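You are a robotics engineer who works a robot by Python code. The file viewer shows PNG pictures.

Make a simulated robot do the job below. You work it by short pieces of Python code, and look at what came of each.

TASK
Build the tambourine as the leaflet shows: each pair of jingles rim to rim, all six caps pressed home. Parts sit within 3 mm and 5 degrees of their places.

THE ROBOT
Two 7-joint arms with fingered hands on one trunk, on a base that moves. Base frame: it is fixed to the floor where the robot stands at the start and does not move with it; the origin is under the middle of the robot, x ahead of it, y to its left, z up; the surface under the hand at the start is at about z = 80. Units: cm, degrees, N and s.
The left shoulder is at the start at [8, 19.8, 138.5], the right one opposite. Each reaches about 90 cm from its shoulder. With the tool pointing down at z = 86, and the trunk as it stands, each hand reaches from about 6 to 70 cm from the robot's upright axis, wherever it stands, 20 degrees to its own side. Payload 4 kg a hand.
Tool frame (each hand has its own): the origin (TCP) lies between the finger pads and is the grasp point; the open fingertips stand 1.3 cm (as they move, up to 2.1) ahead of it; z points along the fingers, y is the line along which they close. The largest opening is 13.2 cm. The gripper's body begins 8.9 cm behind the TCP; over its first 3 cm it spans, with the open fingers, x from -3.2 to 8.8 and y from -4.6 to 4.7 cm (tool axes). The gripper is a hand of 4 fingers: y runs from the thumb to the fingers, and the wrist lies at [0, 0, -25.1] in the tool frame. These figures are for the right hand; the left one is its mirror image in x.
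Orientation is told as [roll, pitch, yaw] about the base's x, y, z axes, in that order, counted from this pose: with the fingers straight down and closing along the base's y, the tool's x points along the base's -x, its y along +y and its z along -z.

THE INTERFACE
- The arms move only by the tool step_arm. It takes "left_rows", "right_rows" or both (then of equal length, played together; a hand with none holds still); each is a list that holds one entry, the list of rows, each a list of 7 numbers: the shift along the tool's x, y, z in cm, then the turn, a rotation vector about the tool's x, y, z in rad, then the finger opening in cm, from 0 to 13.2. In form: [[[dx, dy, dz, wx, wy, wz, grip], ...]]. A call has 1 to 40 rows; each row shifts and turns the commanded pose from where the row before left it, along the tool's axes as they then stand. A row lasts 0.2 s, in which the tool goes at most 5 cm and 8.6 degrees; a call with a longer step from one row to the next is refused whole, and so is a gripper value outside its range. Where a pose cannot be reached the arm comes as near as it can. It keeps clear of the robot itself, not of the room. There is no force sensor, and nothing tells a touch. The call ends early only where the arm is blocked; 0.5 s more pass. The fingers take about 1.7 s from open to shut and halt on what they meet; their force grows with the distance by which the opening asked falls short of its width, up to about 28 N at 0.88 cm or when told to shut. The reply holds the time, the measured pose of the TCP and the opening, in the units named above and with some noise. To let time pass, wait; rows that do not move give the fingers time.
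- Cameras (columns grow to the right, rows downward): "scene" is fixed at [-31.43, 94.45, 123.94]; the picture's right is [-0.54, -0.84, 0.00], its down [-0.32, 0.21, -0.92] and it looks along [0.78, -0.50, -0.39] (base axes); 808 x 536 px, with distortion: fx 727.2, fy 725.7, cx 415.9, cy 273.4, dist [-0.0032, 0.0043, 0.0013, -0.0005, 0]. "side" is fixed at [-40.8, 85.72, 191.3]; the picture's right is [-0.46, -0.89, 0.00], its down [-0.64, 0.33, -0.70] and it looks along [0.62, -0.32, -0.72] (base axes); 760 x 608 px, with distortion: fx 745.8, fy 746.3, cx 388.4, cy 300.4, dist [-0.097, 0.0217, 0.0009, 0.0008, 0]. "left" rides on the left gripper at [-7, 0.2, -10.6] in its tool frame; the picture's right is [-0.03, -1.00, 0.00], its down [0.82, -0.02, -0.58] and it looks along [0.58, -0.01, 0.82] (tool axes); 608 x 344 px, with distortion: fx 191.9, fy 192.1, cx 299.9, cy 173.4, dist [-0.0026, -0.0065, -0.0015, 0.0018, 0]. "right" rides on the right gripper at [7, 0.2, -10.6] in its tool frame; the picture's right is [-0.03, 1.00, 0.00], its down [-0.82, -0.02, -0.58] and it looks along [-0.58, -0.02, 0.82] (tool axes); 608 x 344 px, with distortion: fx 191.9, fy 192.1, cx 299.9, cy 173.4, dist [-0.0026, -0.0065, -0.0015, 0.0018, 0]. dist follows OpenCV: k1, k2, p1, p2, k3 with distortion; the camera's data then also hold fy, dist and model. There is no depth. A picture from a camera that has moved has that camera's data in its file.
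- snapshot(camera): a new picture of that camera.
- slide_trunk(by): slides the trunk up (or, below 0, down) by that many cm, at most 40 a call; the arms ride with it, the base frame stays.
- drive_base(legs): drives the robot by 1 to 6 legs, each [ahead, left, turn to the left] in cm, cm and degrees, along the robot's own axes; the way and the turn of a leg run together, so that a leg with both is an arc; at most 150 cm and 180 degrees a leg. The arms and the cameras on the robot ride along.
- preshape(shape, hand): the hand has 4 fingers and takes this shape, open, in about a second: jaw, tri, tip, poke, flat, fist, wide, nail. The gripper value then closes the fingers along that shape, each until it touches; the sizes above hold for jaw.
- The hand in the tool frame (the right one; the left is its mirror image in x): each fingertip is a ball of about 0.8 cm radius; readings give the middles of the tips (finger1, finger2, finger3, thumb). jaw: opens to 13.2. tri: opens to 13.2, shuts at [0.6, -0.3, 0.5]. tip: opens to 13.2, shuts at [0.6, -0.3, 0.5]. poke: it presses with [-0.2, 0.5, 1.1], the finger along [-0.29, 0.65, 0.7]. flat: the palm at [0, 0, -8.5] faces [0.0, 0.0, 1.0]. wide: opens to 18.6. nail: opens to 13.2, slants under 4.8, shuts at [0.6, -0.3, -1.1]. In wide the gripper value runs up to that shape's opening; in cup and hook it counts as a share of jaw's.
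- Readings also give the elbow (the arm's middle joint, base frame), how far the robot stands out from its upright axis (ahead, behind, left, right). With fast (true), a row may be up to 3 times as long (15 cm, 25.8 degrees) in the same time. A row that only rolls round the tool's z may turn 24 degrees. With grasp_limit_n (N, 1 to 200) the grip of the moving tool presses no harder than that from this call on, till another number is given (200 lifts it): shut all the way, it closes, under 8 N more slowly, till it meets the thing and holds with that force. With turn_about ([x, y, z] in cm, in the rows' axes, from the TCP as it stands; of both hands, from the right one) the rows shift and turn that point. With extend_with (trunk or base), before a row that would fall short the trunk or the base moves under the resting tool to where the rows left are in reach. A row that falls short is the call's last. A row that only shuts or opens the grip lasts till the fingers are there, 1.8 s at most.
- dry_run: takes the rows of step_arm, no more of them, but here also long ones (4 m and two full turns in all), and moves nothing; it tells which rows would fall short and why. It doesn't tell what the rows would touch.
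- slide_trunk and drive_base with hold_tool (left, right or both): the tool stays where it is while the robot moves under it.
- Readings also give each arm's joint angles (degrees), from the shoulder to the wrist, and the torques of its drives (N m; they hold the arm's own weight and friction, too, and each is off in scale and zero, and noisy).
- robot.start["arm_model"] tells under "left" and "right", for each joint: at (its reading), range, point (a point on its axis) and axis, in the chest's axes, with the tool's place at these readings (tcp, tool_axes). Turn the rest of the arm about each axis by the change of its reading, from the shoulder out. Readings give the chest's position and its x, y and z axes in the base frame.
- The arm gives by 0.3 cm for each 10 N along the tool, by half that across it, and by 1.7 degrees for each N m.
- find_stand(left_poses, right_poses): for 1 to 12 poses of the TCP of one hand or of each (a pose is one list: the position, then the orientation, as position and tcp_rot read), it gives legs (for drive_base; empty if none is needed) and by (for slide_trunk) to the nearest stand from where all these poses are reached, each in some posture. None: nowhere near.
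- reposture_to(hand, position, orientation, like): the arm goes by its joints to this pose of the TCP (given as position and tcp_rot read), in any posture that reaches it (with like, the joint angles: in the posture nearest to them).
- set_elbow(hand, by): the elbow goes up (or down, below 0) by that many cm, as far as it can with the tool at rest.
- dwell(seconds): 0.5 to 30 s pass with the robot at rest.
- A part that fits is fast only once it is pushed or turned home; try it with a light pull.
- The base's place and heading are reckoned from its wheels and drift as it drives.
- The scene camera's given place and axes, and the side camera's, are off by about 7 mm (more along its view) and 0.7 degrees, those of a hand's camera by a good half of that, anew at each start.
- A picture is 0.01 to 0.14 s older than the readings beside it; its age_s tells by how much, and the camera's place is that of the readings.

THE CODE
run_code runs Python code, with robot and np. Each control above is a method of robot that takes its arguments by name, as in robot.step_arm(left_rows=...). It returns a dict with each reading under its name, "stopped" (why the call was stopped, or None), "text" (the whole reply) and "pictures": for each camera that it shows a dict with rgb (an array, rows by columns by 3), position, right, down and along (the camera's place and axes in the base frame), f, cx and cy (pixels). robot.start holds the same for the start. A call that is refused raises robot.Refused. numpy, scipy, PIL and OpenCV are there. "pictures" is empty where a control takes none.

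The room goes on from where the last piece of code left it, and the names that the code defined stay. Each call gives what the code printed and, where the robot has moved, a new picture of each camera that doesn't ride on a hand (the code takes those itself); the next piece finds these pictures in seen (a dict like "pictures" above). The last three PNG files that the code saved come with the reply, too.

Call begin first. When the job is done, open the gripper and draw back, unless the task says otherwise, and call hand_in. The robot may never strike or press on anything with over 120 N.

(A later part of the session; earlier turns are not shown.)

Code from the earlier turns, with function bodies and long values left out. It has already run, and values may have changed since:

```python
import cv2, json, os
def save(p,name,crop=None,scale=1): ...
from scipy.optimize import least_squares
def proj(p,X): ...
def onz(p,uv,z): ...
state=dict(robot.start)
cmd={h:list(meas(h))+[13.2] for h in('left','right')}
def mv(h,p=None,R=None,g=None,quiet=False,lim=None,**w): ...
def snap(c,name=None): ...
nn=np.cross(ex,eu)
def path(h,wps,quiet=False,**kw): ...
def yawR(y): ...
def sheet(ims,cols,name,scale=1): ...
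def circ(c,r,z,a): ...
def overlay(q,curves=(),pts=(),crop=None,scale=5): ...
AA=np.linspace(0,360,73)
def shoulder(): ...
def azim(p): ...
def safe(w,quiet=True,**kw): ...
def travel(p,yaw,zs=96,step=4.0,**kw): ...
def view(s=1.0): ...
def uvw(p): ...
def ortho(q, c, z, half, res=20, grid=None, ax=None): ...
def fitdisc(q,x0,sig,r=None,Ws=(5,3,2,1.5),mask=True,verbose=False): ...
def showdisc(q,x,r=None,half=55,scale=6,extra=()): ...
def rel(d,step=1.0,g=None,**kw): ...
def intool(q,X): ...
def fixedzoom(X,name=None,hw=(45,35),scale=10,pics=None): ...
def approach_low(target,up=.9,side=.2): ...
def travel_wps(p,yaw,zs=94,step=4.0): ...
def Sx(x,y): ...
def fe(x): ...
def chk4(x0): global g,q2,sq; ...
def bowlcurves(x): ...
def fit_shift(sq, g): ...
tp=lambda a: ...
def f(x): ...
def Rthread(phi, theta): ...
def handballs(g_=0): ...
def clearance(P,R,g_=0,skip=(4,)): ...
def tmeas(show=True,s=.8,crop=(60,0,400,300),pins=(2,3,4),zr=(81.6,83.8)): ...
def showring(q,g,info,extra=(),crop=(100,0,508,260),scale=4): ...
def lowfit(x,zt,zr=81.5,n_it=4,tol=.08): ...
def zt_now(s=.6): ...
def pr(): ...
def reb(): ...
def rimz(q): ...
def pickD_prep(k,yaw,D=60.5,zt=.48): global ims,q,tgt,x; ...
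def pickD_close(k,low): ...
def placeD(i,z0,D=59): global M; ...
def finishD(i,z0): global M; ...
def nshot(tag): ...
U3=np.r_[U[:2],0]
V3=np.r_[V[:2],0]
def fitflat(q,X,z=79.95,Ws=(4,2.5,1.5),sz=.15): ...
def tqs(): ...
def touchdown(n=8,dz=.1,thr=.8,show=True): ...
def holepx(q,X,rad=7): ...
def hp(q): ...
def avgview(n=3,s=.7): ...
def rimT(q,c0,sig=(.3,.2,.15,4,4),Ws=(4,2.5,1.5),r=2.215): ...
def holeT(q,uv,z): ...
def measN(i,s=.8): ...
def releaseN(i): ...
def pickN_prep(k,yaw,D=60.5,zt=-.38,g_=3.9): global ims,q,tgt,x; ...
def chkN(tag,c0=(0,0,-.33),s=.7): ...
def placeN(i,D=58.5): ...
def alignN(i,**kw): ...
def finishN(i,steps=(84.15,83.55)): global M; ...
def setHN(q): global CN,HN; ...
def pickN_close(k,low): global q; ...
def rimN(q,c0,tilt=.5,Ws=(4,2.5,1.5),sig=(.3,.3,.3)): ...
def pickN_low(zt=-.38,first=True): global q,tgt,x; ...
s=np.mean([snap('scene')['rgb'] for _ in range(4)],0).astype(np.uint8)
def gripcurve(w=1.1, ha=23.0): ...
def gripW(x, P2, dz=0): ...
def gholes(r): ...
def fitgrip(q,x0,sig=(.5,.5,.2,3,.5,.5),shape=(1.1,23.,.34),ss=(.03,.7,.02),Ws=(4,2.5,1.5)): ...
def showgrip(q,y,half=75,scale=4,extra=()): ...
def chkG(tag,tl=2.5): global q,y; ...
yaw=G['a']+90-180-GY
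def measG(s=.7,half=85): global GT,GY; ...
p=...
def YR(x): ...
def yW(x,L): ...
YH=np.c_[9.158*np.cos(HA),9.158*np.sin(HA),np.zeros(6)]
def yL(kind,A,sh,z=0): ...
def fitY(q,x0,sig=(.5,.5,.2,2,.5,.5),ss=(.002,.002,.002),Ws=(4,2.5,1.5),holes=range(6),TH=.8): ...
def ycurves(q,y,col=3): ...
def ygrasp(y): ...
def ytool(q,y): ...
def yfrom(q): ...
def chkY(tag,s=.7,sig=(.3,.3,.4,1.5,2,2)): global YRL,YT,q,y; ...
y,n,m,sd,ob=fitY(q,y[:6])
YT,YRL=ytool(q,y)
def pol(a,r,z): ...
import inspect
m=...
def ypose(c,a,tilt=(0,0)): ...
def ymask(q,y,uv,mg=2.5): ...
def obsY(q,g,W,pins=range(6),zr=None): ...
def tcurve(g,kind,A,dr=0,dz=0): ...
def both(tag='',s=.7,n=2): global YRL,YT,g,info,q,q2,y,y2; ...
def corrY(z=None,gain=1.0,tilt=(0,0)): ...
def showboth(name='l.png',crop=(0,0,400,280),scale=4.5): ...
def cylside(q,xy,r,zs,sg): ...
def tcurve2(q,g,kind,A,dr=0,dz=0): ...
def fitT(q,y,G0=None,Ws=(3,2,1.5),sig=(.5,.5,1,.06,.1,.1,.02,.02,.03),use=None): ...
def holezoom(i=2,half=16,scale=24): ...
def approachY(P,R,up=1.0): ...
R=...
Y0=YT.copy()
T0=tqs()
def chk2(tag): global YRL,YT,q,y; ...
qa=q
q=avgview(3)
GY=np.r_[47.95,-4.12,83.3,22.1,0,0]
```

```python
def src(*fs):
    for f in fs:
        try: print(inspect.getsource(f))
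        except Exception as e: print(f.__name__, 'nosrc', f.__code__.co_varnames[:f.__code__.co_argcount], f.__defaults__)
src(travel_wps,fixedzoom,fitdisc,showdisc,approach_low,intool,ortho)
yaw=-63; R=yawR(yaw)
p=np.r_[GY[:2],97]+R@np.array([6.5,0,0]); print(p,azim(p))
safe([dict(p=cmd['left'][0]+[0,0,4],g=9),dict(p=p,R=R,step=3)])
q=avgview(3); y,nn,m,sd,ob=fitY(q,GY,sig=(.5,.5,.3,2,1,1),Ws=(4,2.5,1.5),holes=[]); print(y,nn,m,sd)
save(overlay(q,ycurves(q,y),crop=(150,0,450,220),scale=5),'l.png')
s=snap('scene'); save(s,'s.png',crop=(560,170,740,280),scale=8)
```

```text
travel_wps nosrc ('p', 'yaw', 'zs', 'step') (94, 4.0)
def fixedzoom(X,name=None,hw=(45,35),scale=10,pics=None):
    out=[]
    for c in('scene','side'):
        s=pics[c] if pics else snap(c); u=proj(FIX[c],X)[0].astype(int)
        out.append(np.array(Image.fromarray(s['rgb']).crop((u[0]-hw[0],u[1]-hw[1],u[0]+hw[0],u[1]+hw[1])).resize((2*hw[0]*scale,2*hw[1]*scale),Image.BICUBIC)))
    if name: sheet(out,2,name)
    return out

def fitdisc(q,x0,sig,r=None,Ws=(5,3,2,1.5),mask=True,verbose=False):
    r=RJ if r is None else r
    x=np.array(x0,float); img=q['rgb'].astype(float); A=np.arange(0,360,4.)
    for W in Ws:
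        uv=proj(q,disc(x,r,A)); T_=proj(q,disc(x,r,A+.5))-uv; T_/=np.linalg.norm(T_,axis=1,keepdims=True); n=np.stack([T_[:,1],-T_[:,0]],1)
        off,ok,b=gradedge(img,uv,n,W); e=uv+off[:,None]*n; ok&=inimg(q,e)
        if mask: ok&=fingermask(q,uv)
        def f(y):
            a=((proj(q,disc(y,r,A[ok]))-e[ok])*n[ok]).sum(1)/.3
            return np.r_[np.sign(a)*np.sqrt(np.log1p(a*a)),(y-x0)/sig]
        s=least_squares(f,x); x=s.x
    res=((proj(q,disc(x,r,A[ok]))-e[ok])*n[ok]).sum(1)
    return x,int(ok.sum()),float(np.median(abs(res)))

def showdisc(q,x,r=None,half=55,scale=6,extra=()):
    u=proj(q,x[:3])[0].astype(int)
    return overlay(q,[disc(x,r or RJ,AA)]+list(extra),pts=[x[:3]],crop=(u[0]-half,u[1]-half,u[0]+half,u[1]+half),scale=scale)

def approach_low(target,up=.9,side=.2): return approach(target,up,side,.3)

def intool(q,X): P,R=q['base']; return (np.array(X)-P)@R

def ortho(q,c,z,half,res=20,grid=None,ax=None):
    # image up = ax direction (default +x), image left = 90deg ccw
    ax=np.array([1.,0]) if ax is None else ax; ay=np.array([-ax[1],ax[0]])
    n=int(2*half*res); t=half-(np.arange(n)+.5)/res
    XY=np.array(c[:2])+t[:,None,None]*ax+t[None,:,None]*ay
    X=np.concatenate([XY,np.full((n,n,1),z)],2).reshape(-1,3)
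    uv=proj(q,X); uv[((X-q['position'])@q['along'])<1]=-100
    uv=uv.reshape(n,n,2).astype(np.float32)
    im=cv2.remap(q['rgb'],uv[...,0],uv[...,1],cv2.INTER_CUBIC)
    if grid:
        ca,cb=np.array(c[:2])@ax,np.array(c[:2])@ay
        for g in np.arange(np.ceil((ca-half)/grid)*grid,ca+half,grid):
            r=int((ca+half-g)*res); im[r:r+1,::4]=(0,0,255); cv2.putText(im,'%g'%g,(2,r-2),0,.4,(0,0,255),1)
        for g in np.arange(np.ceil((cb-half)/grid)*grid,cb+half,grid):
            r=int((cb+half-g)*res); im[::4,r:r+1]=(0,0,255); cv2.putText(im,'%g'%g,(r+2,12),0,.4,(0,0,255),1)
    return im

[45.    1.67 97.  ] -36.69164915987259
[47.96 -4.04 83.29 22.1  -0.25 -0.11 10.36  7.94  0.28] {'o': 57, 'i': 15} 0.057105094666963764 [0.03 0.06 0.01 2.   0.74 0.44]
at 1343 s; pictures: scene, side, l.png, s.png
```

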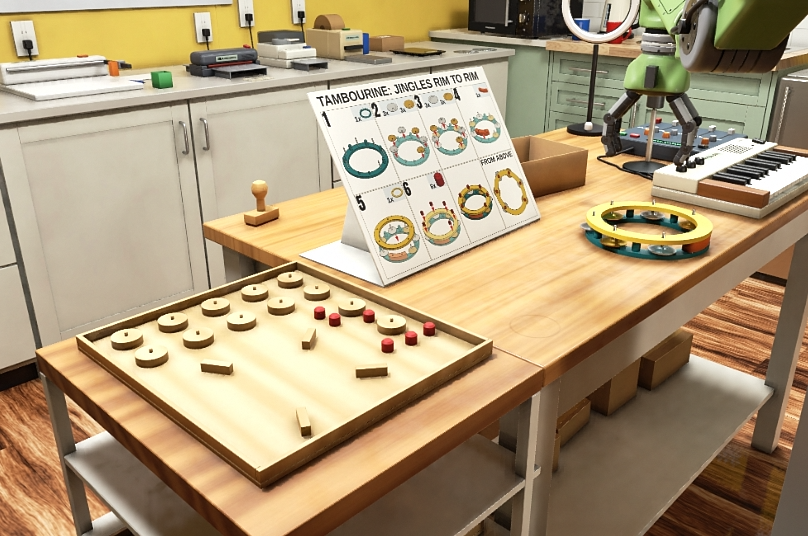

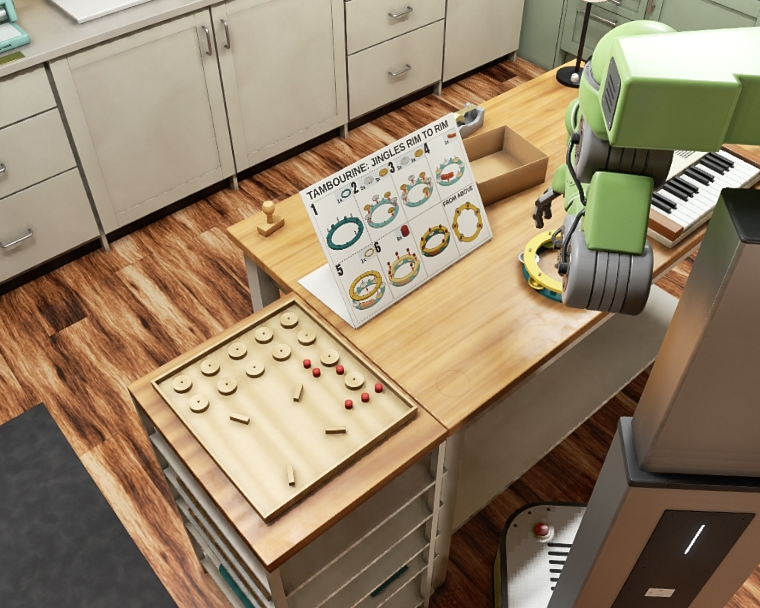

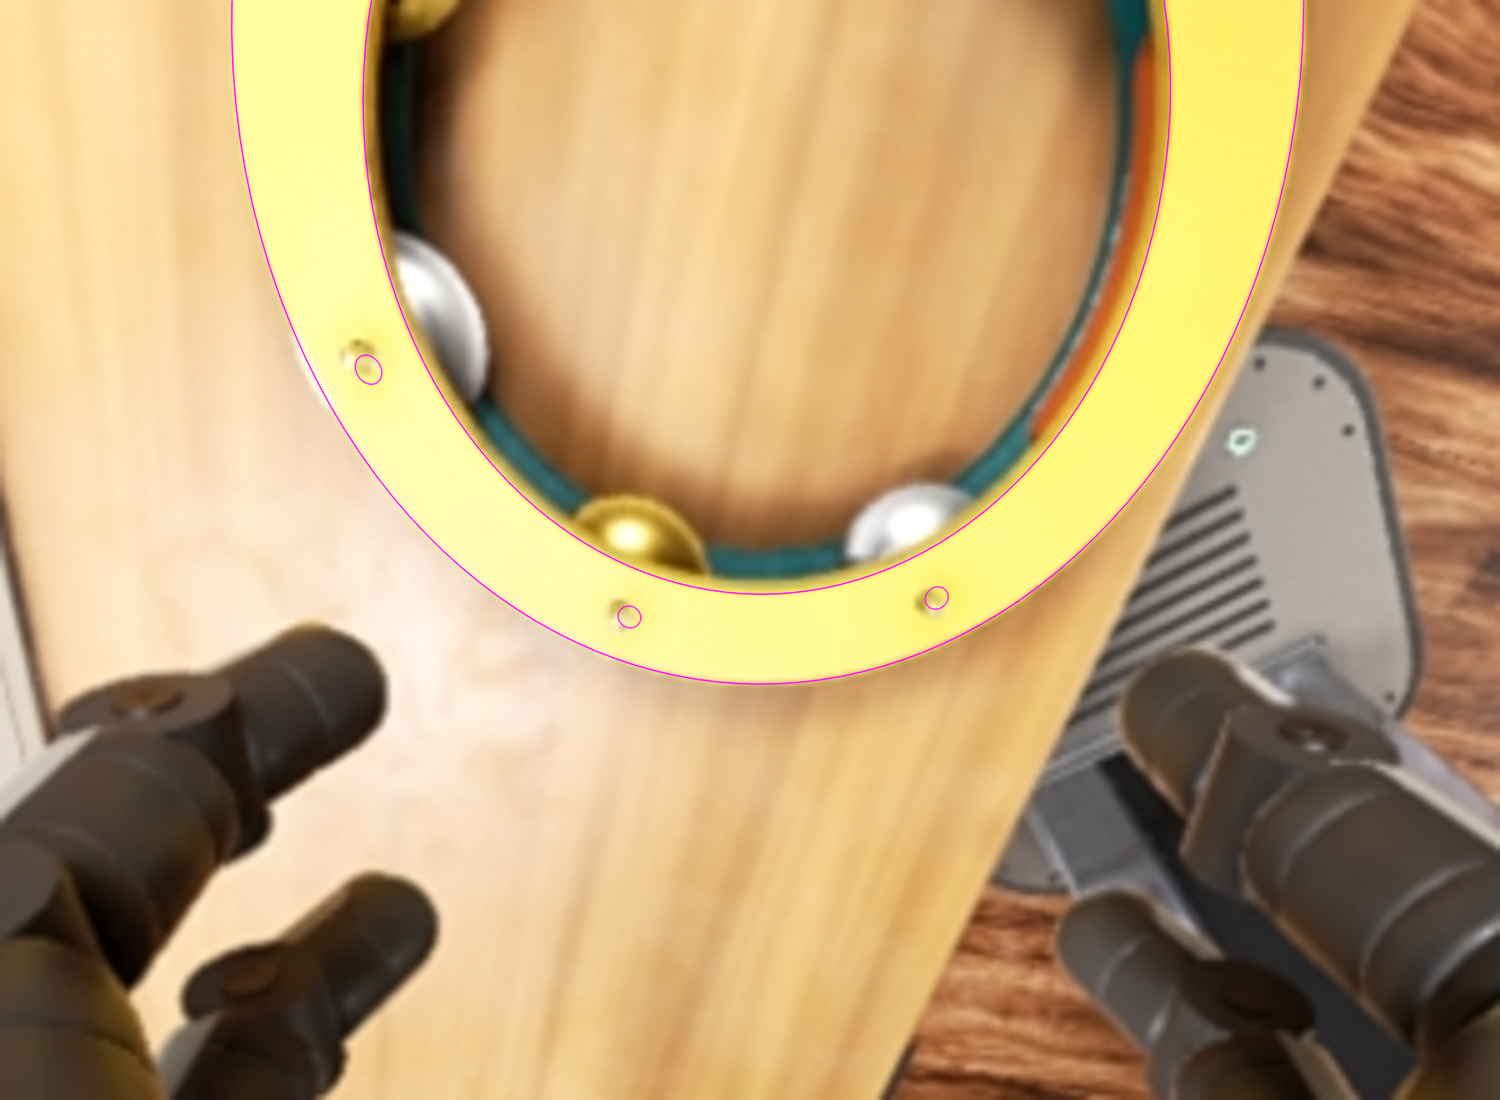

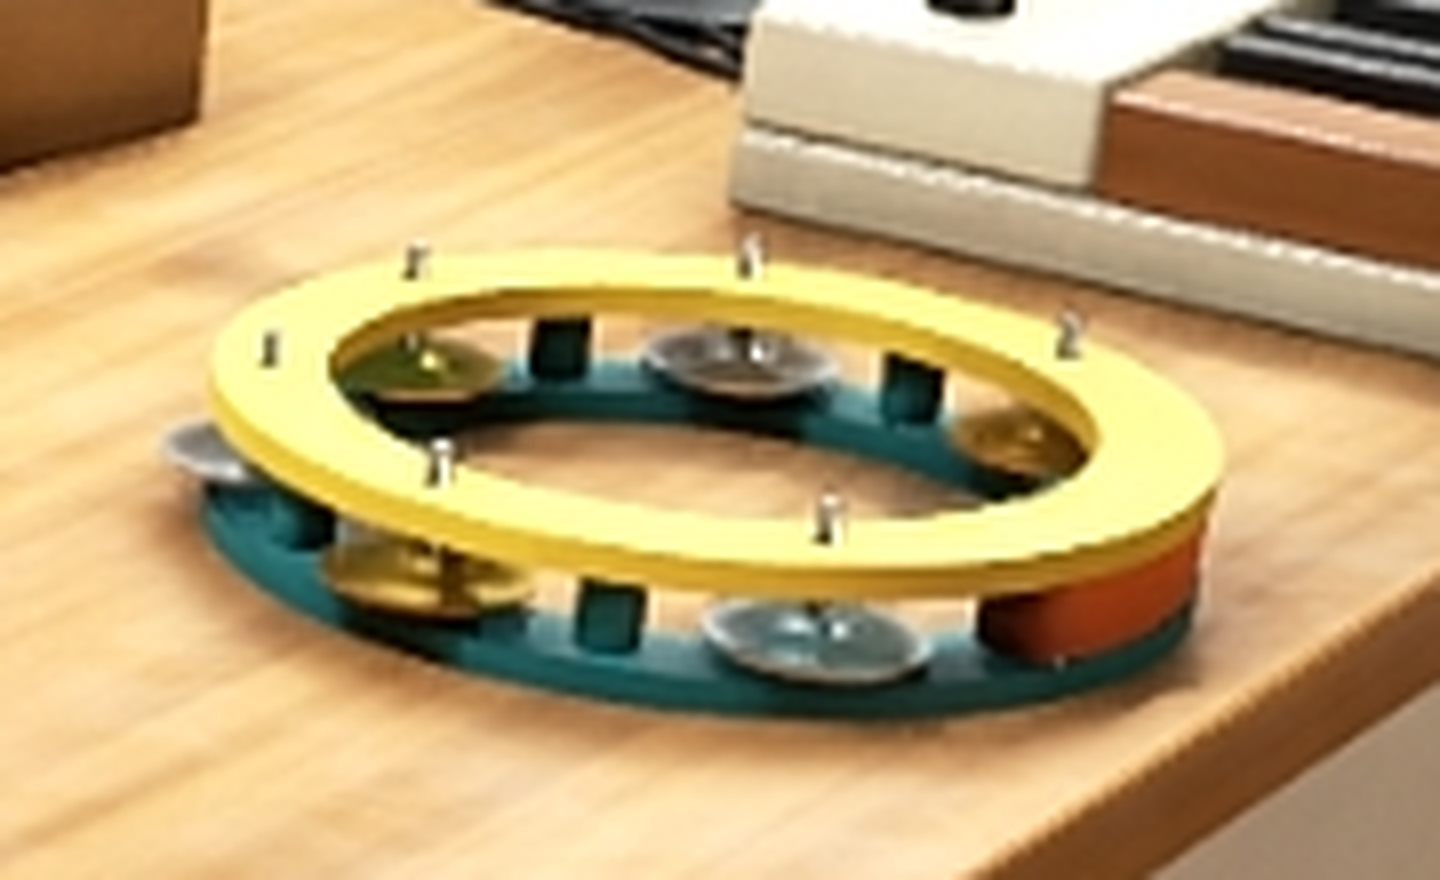

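```python
GY=np.r_[47.96,-4.08,83.3,22.1,0,0]
def ypin(y,i): return yW(y,YH[i:i+1])[0]
def capyaw(i): return (GY[3]+125-50*i)-180
CX=1.8
def overpin(i,z,y=None,off=(CX,0)):
    y=GY if y is None else y; R=yawR(capyaw(i)); p=ypin(y,i)-R@np.r_[off,0]; p[2]=z; return p,R
for i in range(6): p,R=overpin(i,86); print(i,p,capyaw(i),azim(p),np.linalg.norm(p[:2]-shoulder()))
p,R=overpin(2,86.0)
safe([dict(p=p+[0,0,6],R=R,g=1.4,step=3),dict(p=p,step=1.2)])
q=avgview(3); y,nn,m,sd,ob=fitY(q,GY,sig=(.3,.3,.05,1,.2,.2),Ws=(4,2.5,1.5),holes=[]); print(y,nn,m,sd)
save(q,'l.png',scale=2.5)
u=proj(q,ypin(y,2))[0].astype(int)
sheet([overlay(q,[],crop=(u[0]-25,u[1]-25,u[0]+25,u[1]+25),scale=14),overlay(q,ycurves(q,y)+[circ(ypin(y,2)[:2],.22,84.15,AA)],crop=(u[0]-25,u[1]-25,u[0]+25,u[1]+25),scale=14)],2,'h.png')
```

```text
0 [41.78 -0.08 86.  ] -32.900000000000006 -42.72913309455504 33.156344165250836
1 [47.05  3.22 86.  ] -82.9 -32.93827822049694 35.29802629295628
2 [52.97  1.31 86.  ] -132.9 -30.700987710343068 41.33579352581889
3 [55.31 -4.45 86.  ] -182.9 -35.34487530693309 46.44213965372451
4 [52.4  -9.95 86.  ] -232.9 -42.781102443518314 47.648730215371195
5 [ 46.32 -11.25  86.  ] -282.9 -49.36559828423805 44.363580231364175
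[48.05 -4.14 83.32 22.1   0.07  0.05 10.36  7.94  0.28] {'o': 28, 'i': 36} 0.06329563730086149 [0.01 0.02 0.01 1.   0.14 0.12]
at 1348 s; pictures: scene, side, l.png, h.png
```

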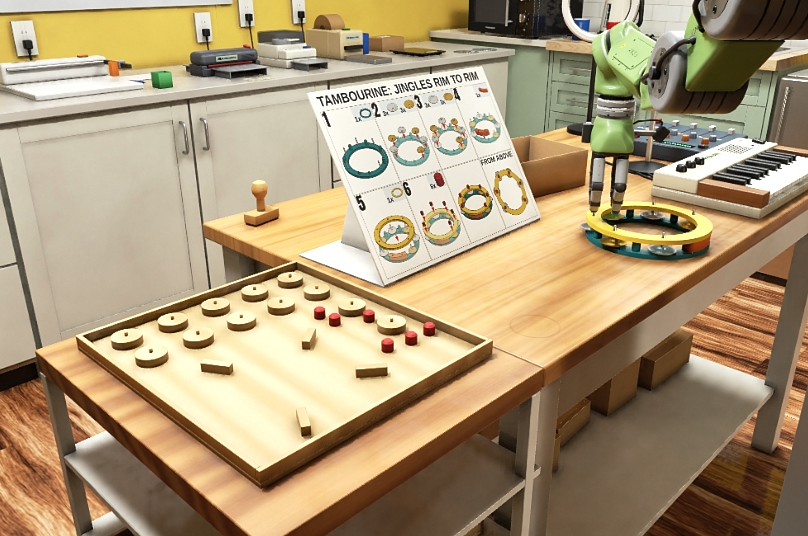

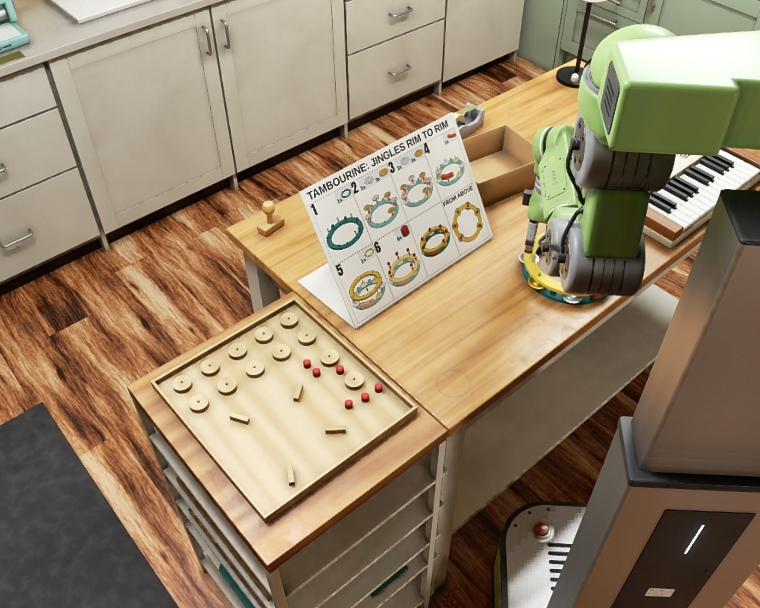

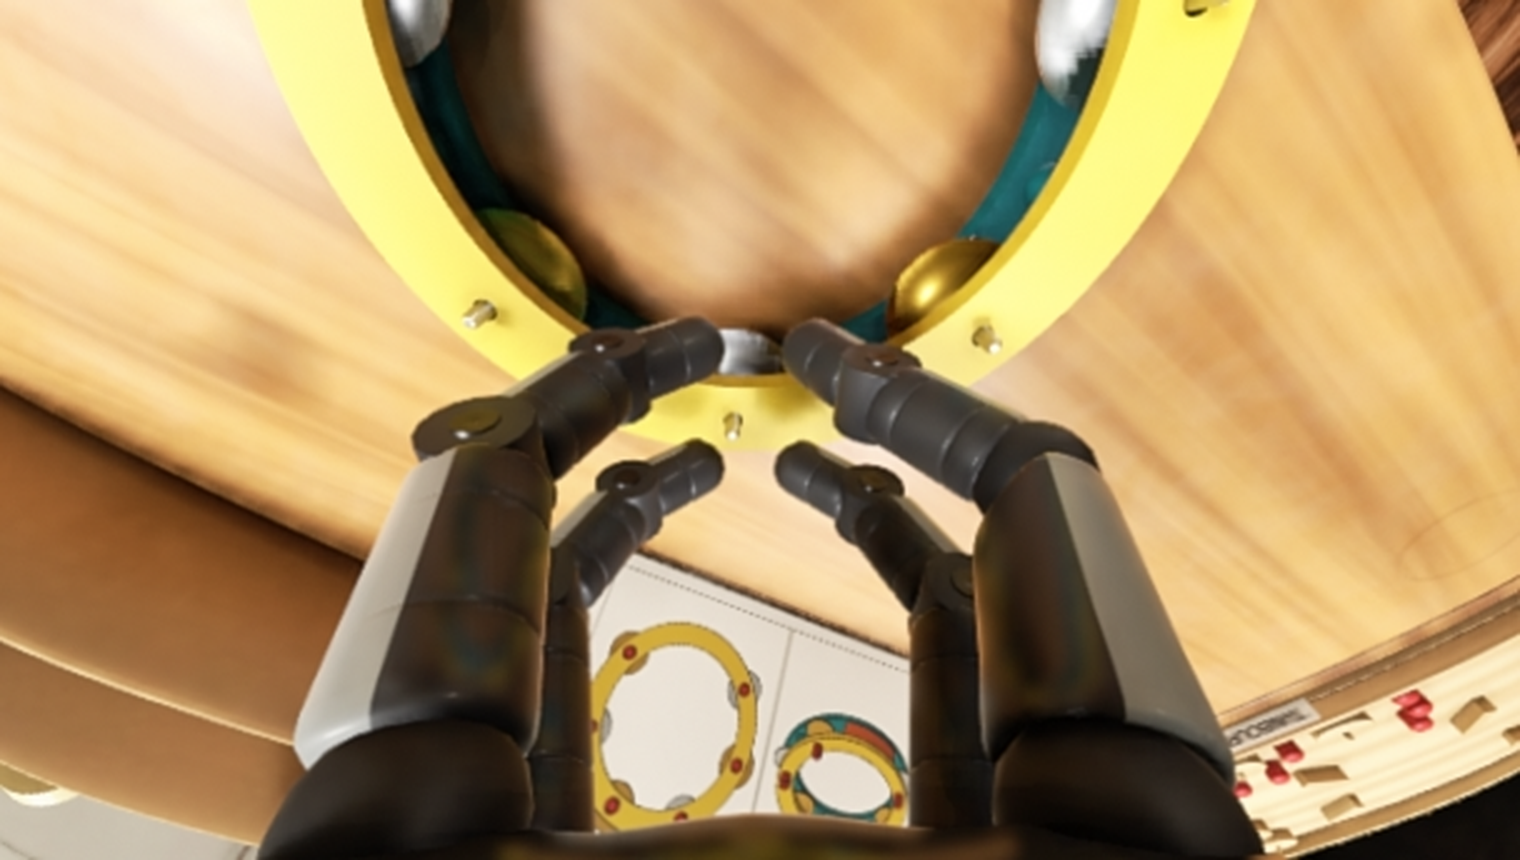

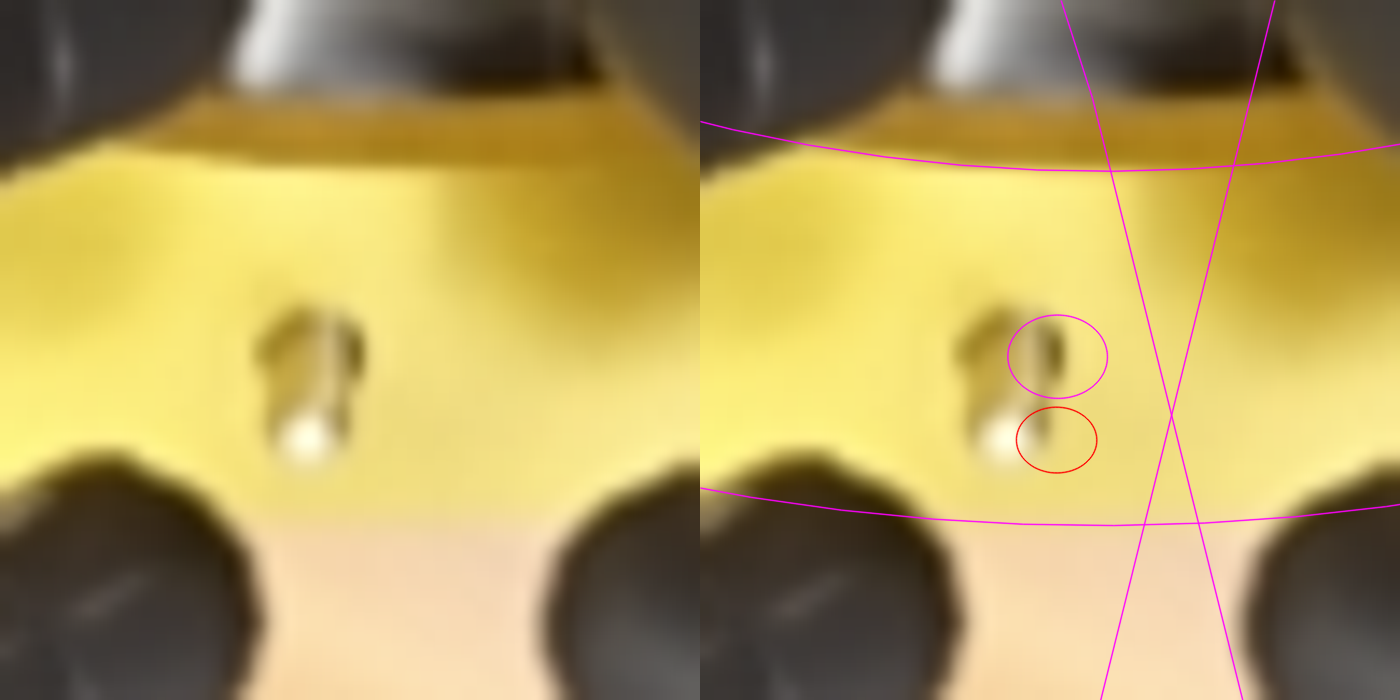

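```python
from scipy.ndimage import gaussian_filter, shift as ndshift
ZY=83.31; ZP=84.15
def pinfoot(q,xy,o,n,ss=6,blur=.7,hole=True):
    M=np.zeros((n*ss,n*ss),np.uint8); tp=lambda X:np.round(((proj(q,X)-o+.5)*ss-.5)*16).astype(np.int32)
    A=np.arange(0,360,15.)
    cv2.fillConvexPoly(M,cv2.convexHull(tp(np.r_[circ(xy,.225,ZY,A),circ(xy,.225,ZP-.1,A),circ(xy,.14,ZP,A)])),255,cv2.LINE_8,4)
    if hole: cv2.fillConvexPoly(M,cv2.convexHull(tp(circ(xy,.28,ZY,A))),255,cv2.LINE_8,4)
    return gaussian_filter(M.reshape(n,ss,n,ss).mean((1,3))/255,blur)
def findpin(q,y,xy,occ=None,n=37,rng=5,T=38):
    u=proj(q,np.r_[xy,83.7])[0]; o=np.round(u).astype(int)-n//2
    if o.min()<0 or o[0]+n>608 or o[1]+n>344: return None
    I=q['rgb'][o[1]:o[1]+n,o[0]:o[0]+n].astype(float); yy,xx=np.mgrid[:n,:n]; uv=np.c_[xx.ravel()+o[0],yy.ravel()+o[1]].astype(float)
    d=np.stack([(uv[:,0]-q['cx'])/q['f'],(uv[:,1]-q['cy'])/q['f'],np.ones(len(uv))],1)@np.array([q['right'],q['down'],q['along']])
    X=q['position']+d*((y[2]-q['position'][2])/d[:,2])[:,None]; r=np.linalg.norm(X[:,:2]-y[:2],axis=1)
    on=((r>8.1)&(r<10.2)).reshape(n,n); free=np.ones((n,n),bool) if occ is None else occ(uv).reshape(n,n)
    free&=~(cv2.dilate(((I.max(2)<95)|((I[...,0]-I[...,1])>75)).astype(np.uint8)&(~(pinfoot(q,xy,o,n,blur=2.5)>.05)).astype(np.uint8),np.ones((5,5),np.uint8))>0)
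    if not (on&free)[n//2,n//2]: return None
    M0=pinfoot(q,xy,o,n); s=np.zeros(2)
    for it in range(3):
        near=gaussian_filter(ndshift(M0,s[::-1],order=1),2.2 if it==0 and rng>2 else 1.0)>(.02 if it==0 else .05); wgt=(on&free&~near).astype(float)
        bg=np.stack([gaussian_filter(I[...,c]*wgt,2.5)/np.maximum(gaussian_filter(wgt,2.5),1e-6) for c in range(3)],2)
        D=np.minimum(np.linalg.norm(I-bg,axis=2),T)/T; val=on&free
        cost=lambda s:((ndshift(M0,s[::-1],order=1)-D)[val])
        if it==0: s=min((np.array([a,b],float) for a in np.arange(-rng,rng+.1) for b in np.arange(-rng,rng+.1)),key=lambda s:(cost(s)**2).sum())
        s=least_squares(cost,s+.01,diff_step=None,x_scale=1).x
    e=u+s; return dict(px=e,xy=onz(q,e,83.7).reshape(-1)[:2],D=D*val,o=o,M=ndshift(M0,s[::-1],order=1),q=1-(cost(s)**2).sum()/((M0[val]**2).sum()))
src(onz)
out=[]
for i in range(6):
    if (ypin(y,i)-q['position'])@q['along']<3: continue
    r=findpin(q,y,ypin(y,i)[:2])
    if r is None: continue
    d=r['xy']-y[:2]; print(i,r['xy'],'r',np.linalg.norm(d).round(3),'a',(np.degrees(np.arctan2(d[1],d[0]))-(125-50*i)).round(2),round(r['q'],2))
    o=r['o']; out+=[overlay(q,[circ(r['xy'],.28,ZY,AA),(circ(r['xy'],.2,ZP,AA),1)],crop=(o[0],o[1],o[0]+37,o[1]+37),scale=12),cv2.resize((np.stack([r['D'],r['M'],r['D']],2)*255).clip(0,255).astype(np.uint8),(444,444),interpolation=cv2.INTER_NEAREST)]
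sheet(out[::2]+out[1::2],len(out)//2,'h.png')
```

```text
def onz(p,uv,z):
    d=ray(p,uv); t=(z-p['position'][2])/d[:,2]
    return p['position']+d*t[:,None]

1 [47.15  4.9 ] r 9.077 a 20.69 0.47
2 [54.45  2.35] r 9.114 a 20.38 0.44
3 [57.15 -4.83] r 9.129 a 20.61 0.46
at 1348 s; pictures: h.png
```

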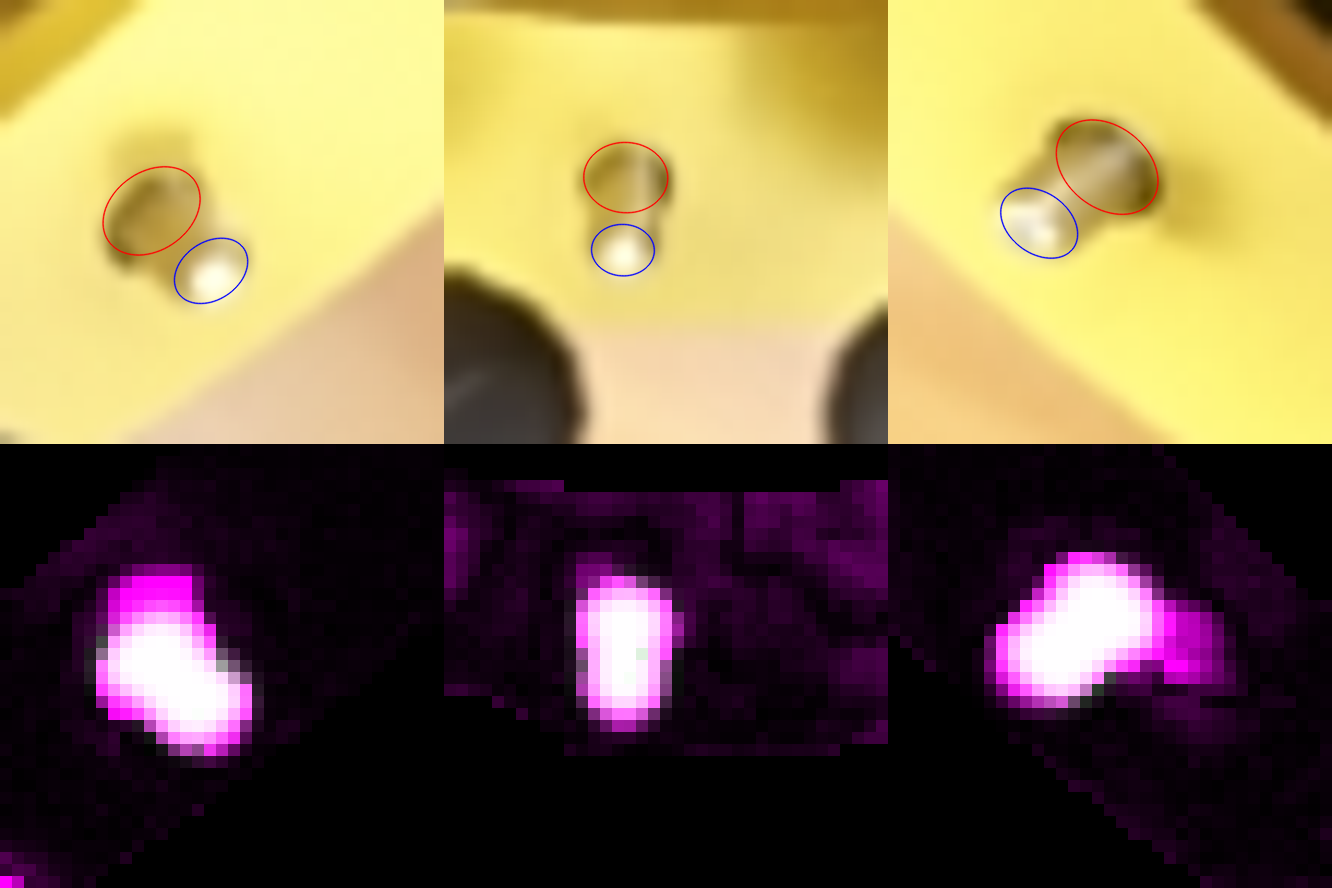

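```python
GY=np.r_[48.02,-4.11,83.31,20.5,0,0]
rel([0,0,8],2)
def uv2(u,v,z=0): return np.r_[(U3*u+V3*v)[:2],z]
print(uvw(uv2(54,42,80)))
p=uv2(50,42,90); print(p,azim(p))
travel(p,14.1); mv('left',g=9,quiet=True)
q=avgview(3); Q1=q; save(q,'l.png',scale=2); save(ortho(q,uv2(54,44),81.5,14,res=40,grid=2,ax=U3[:2]),'o.png')
```

```text
[54. 42.]
[38.26 52.92 90.  ] 55.88203814412316
at 1362 s; pictures: scene, side, l.png, o.png
```

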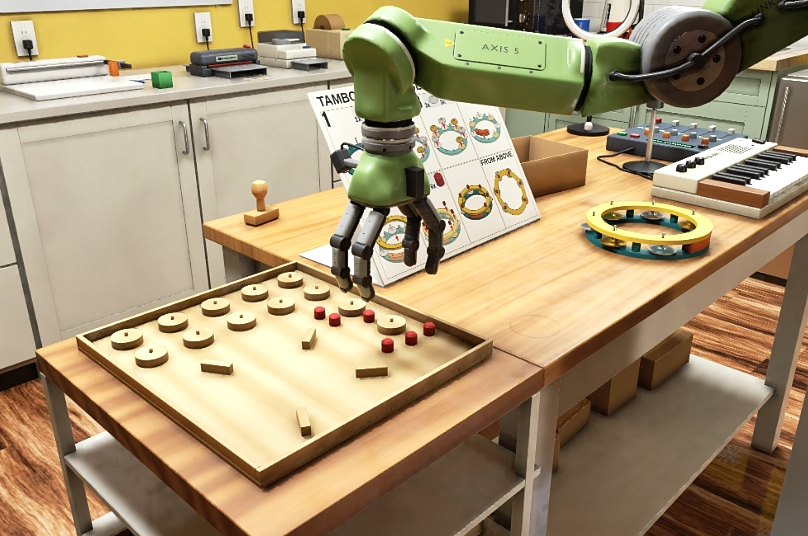

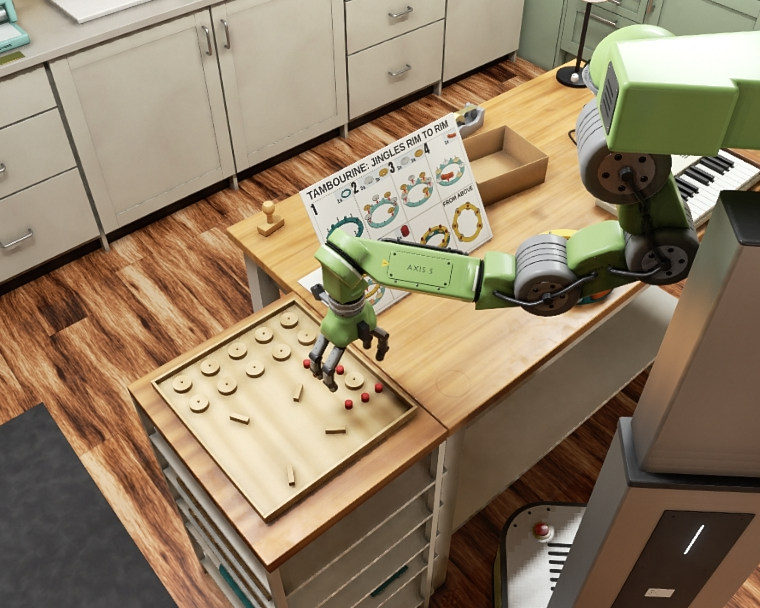

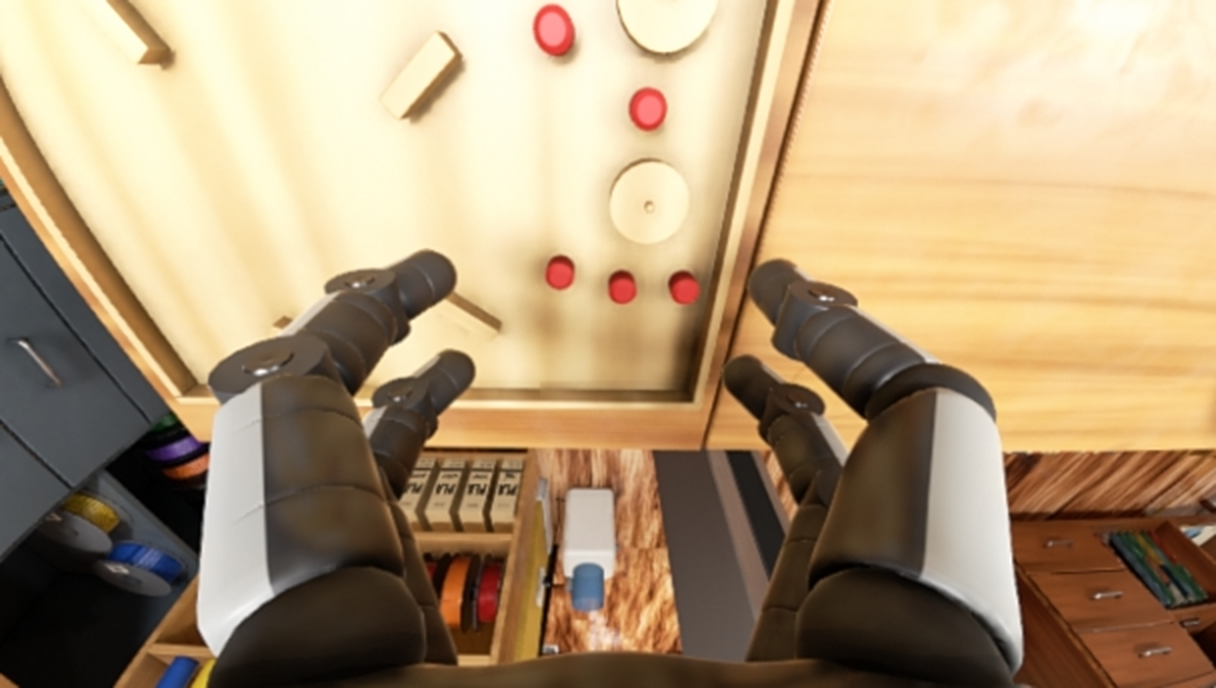

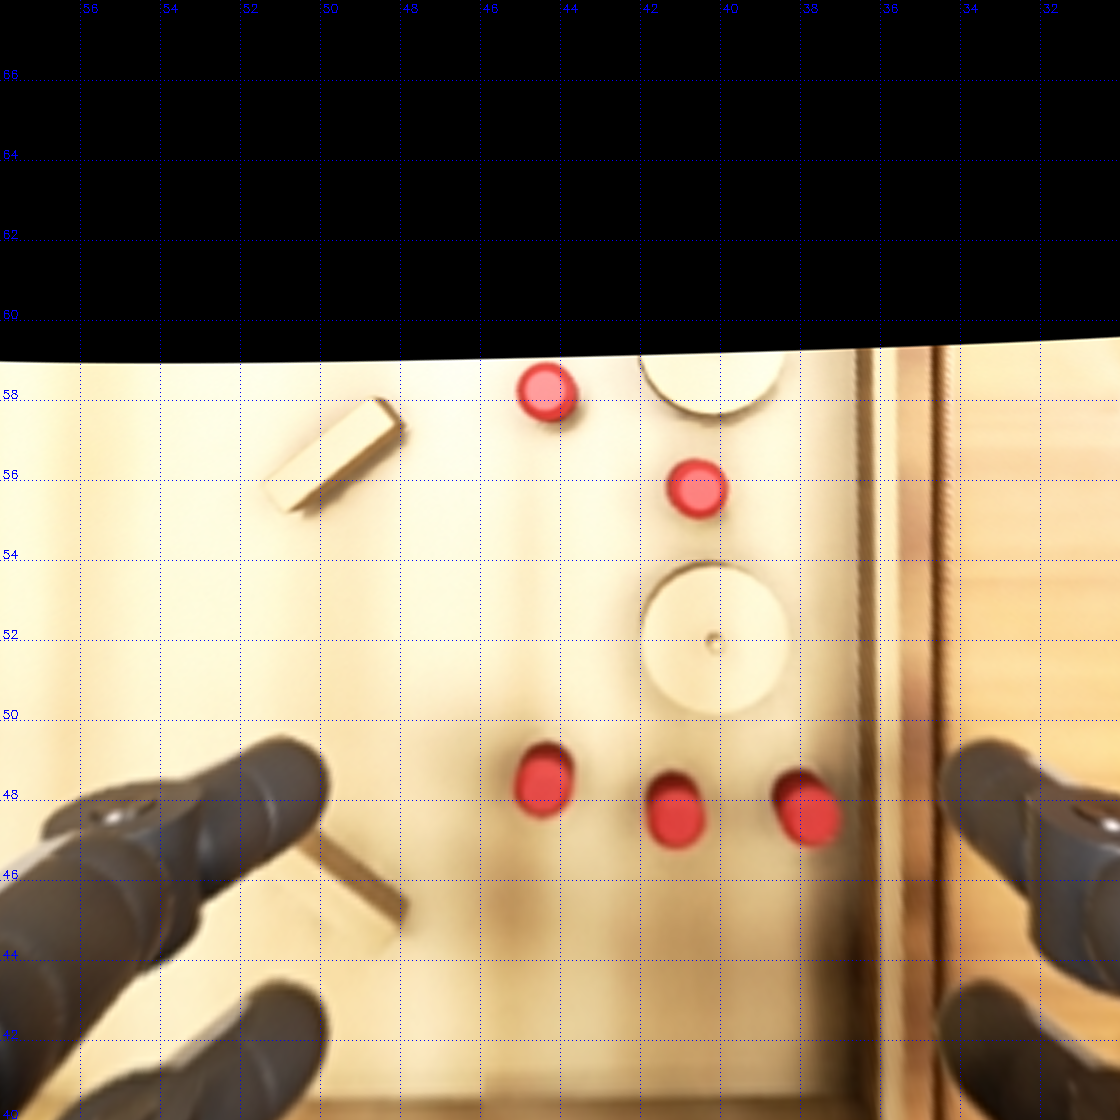

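```python
safe([dict(p=uv2(59,43,88),R=yawR(14.1),step=3)]); Q2=avgview(3)
safe([dict(p=uv2(54,42,86),R=yawR(-75.9),step=3)]); Q3=avgview(3)
sheet([ortho(Q2,uv2(60,44),81.5,11,res=40,grid=2,ax=U3[:2]),ortho(Q3,uv2(54,44),81.5,11,res=40,grid=2,ax=U3[:2])],2,'o.png')
sheet([Q2,Q3],1,'l.png',scale=2)
```

```text
at 1367 s; pictures: scene, side, o.png, l.png
```

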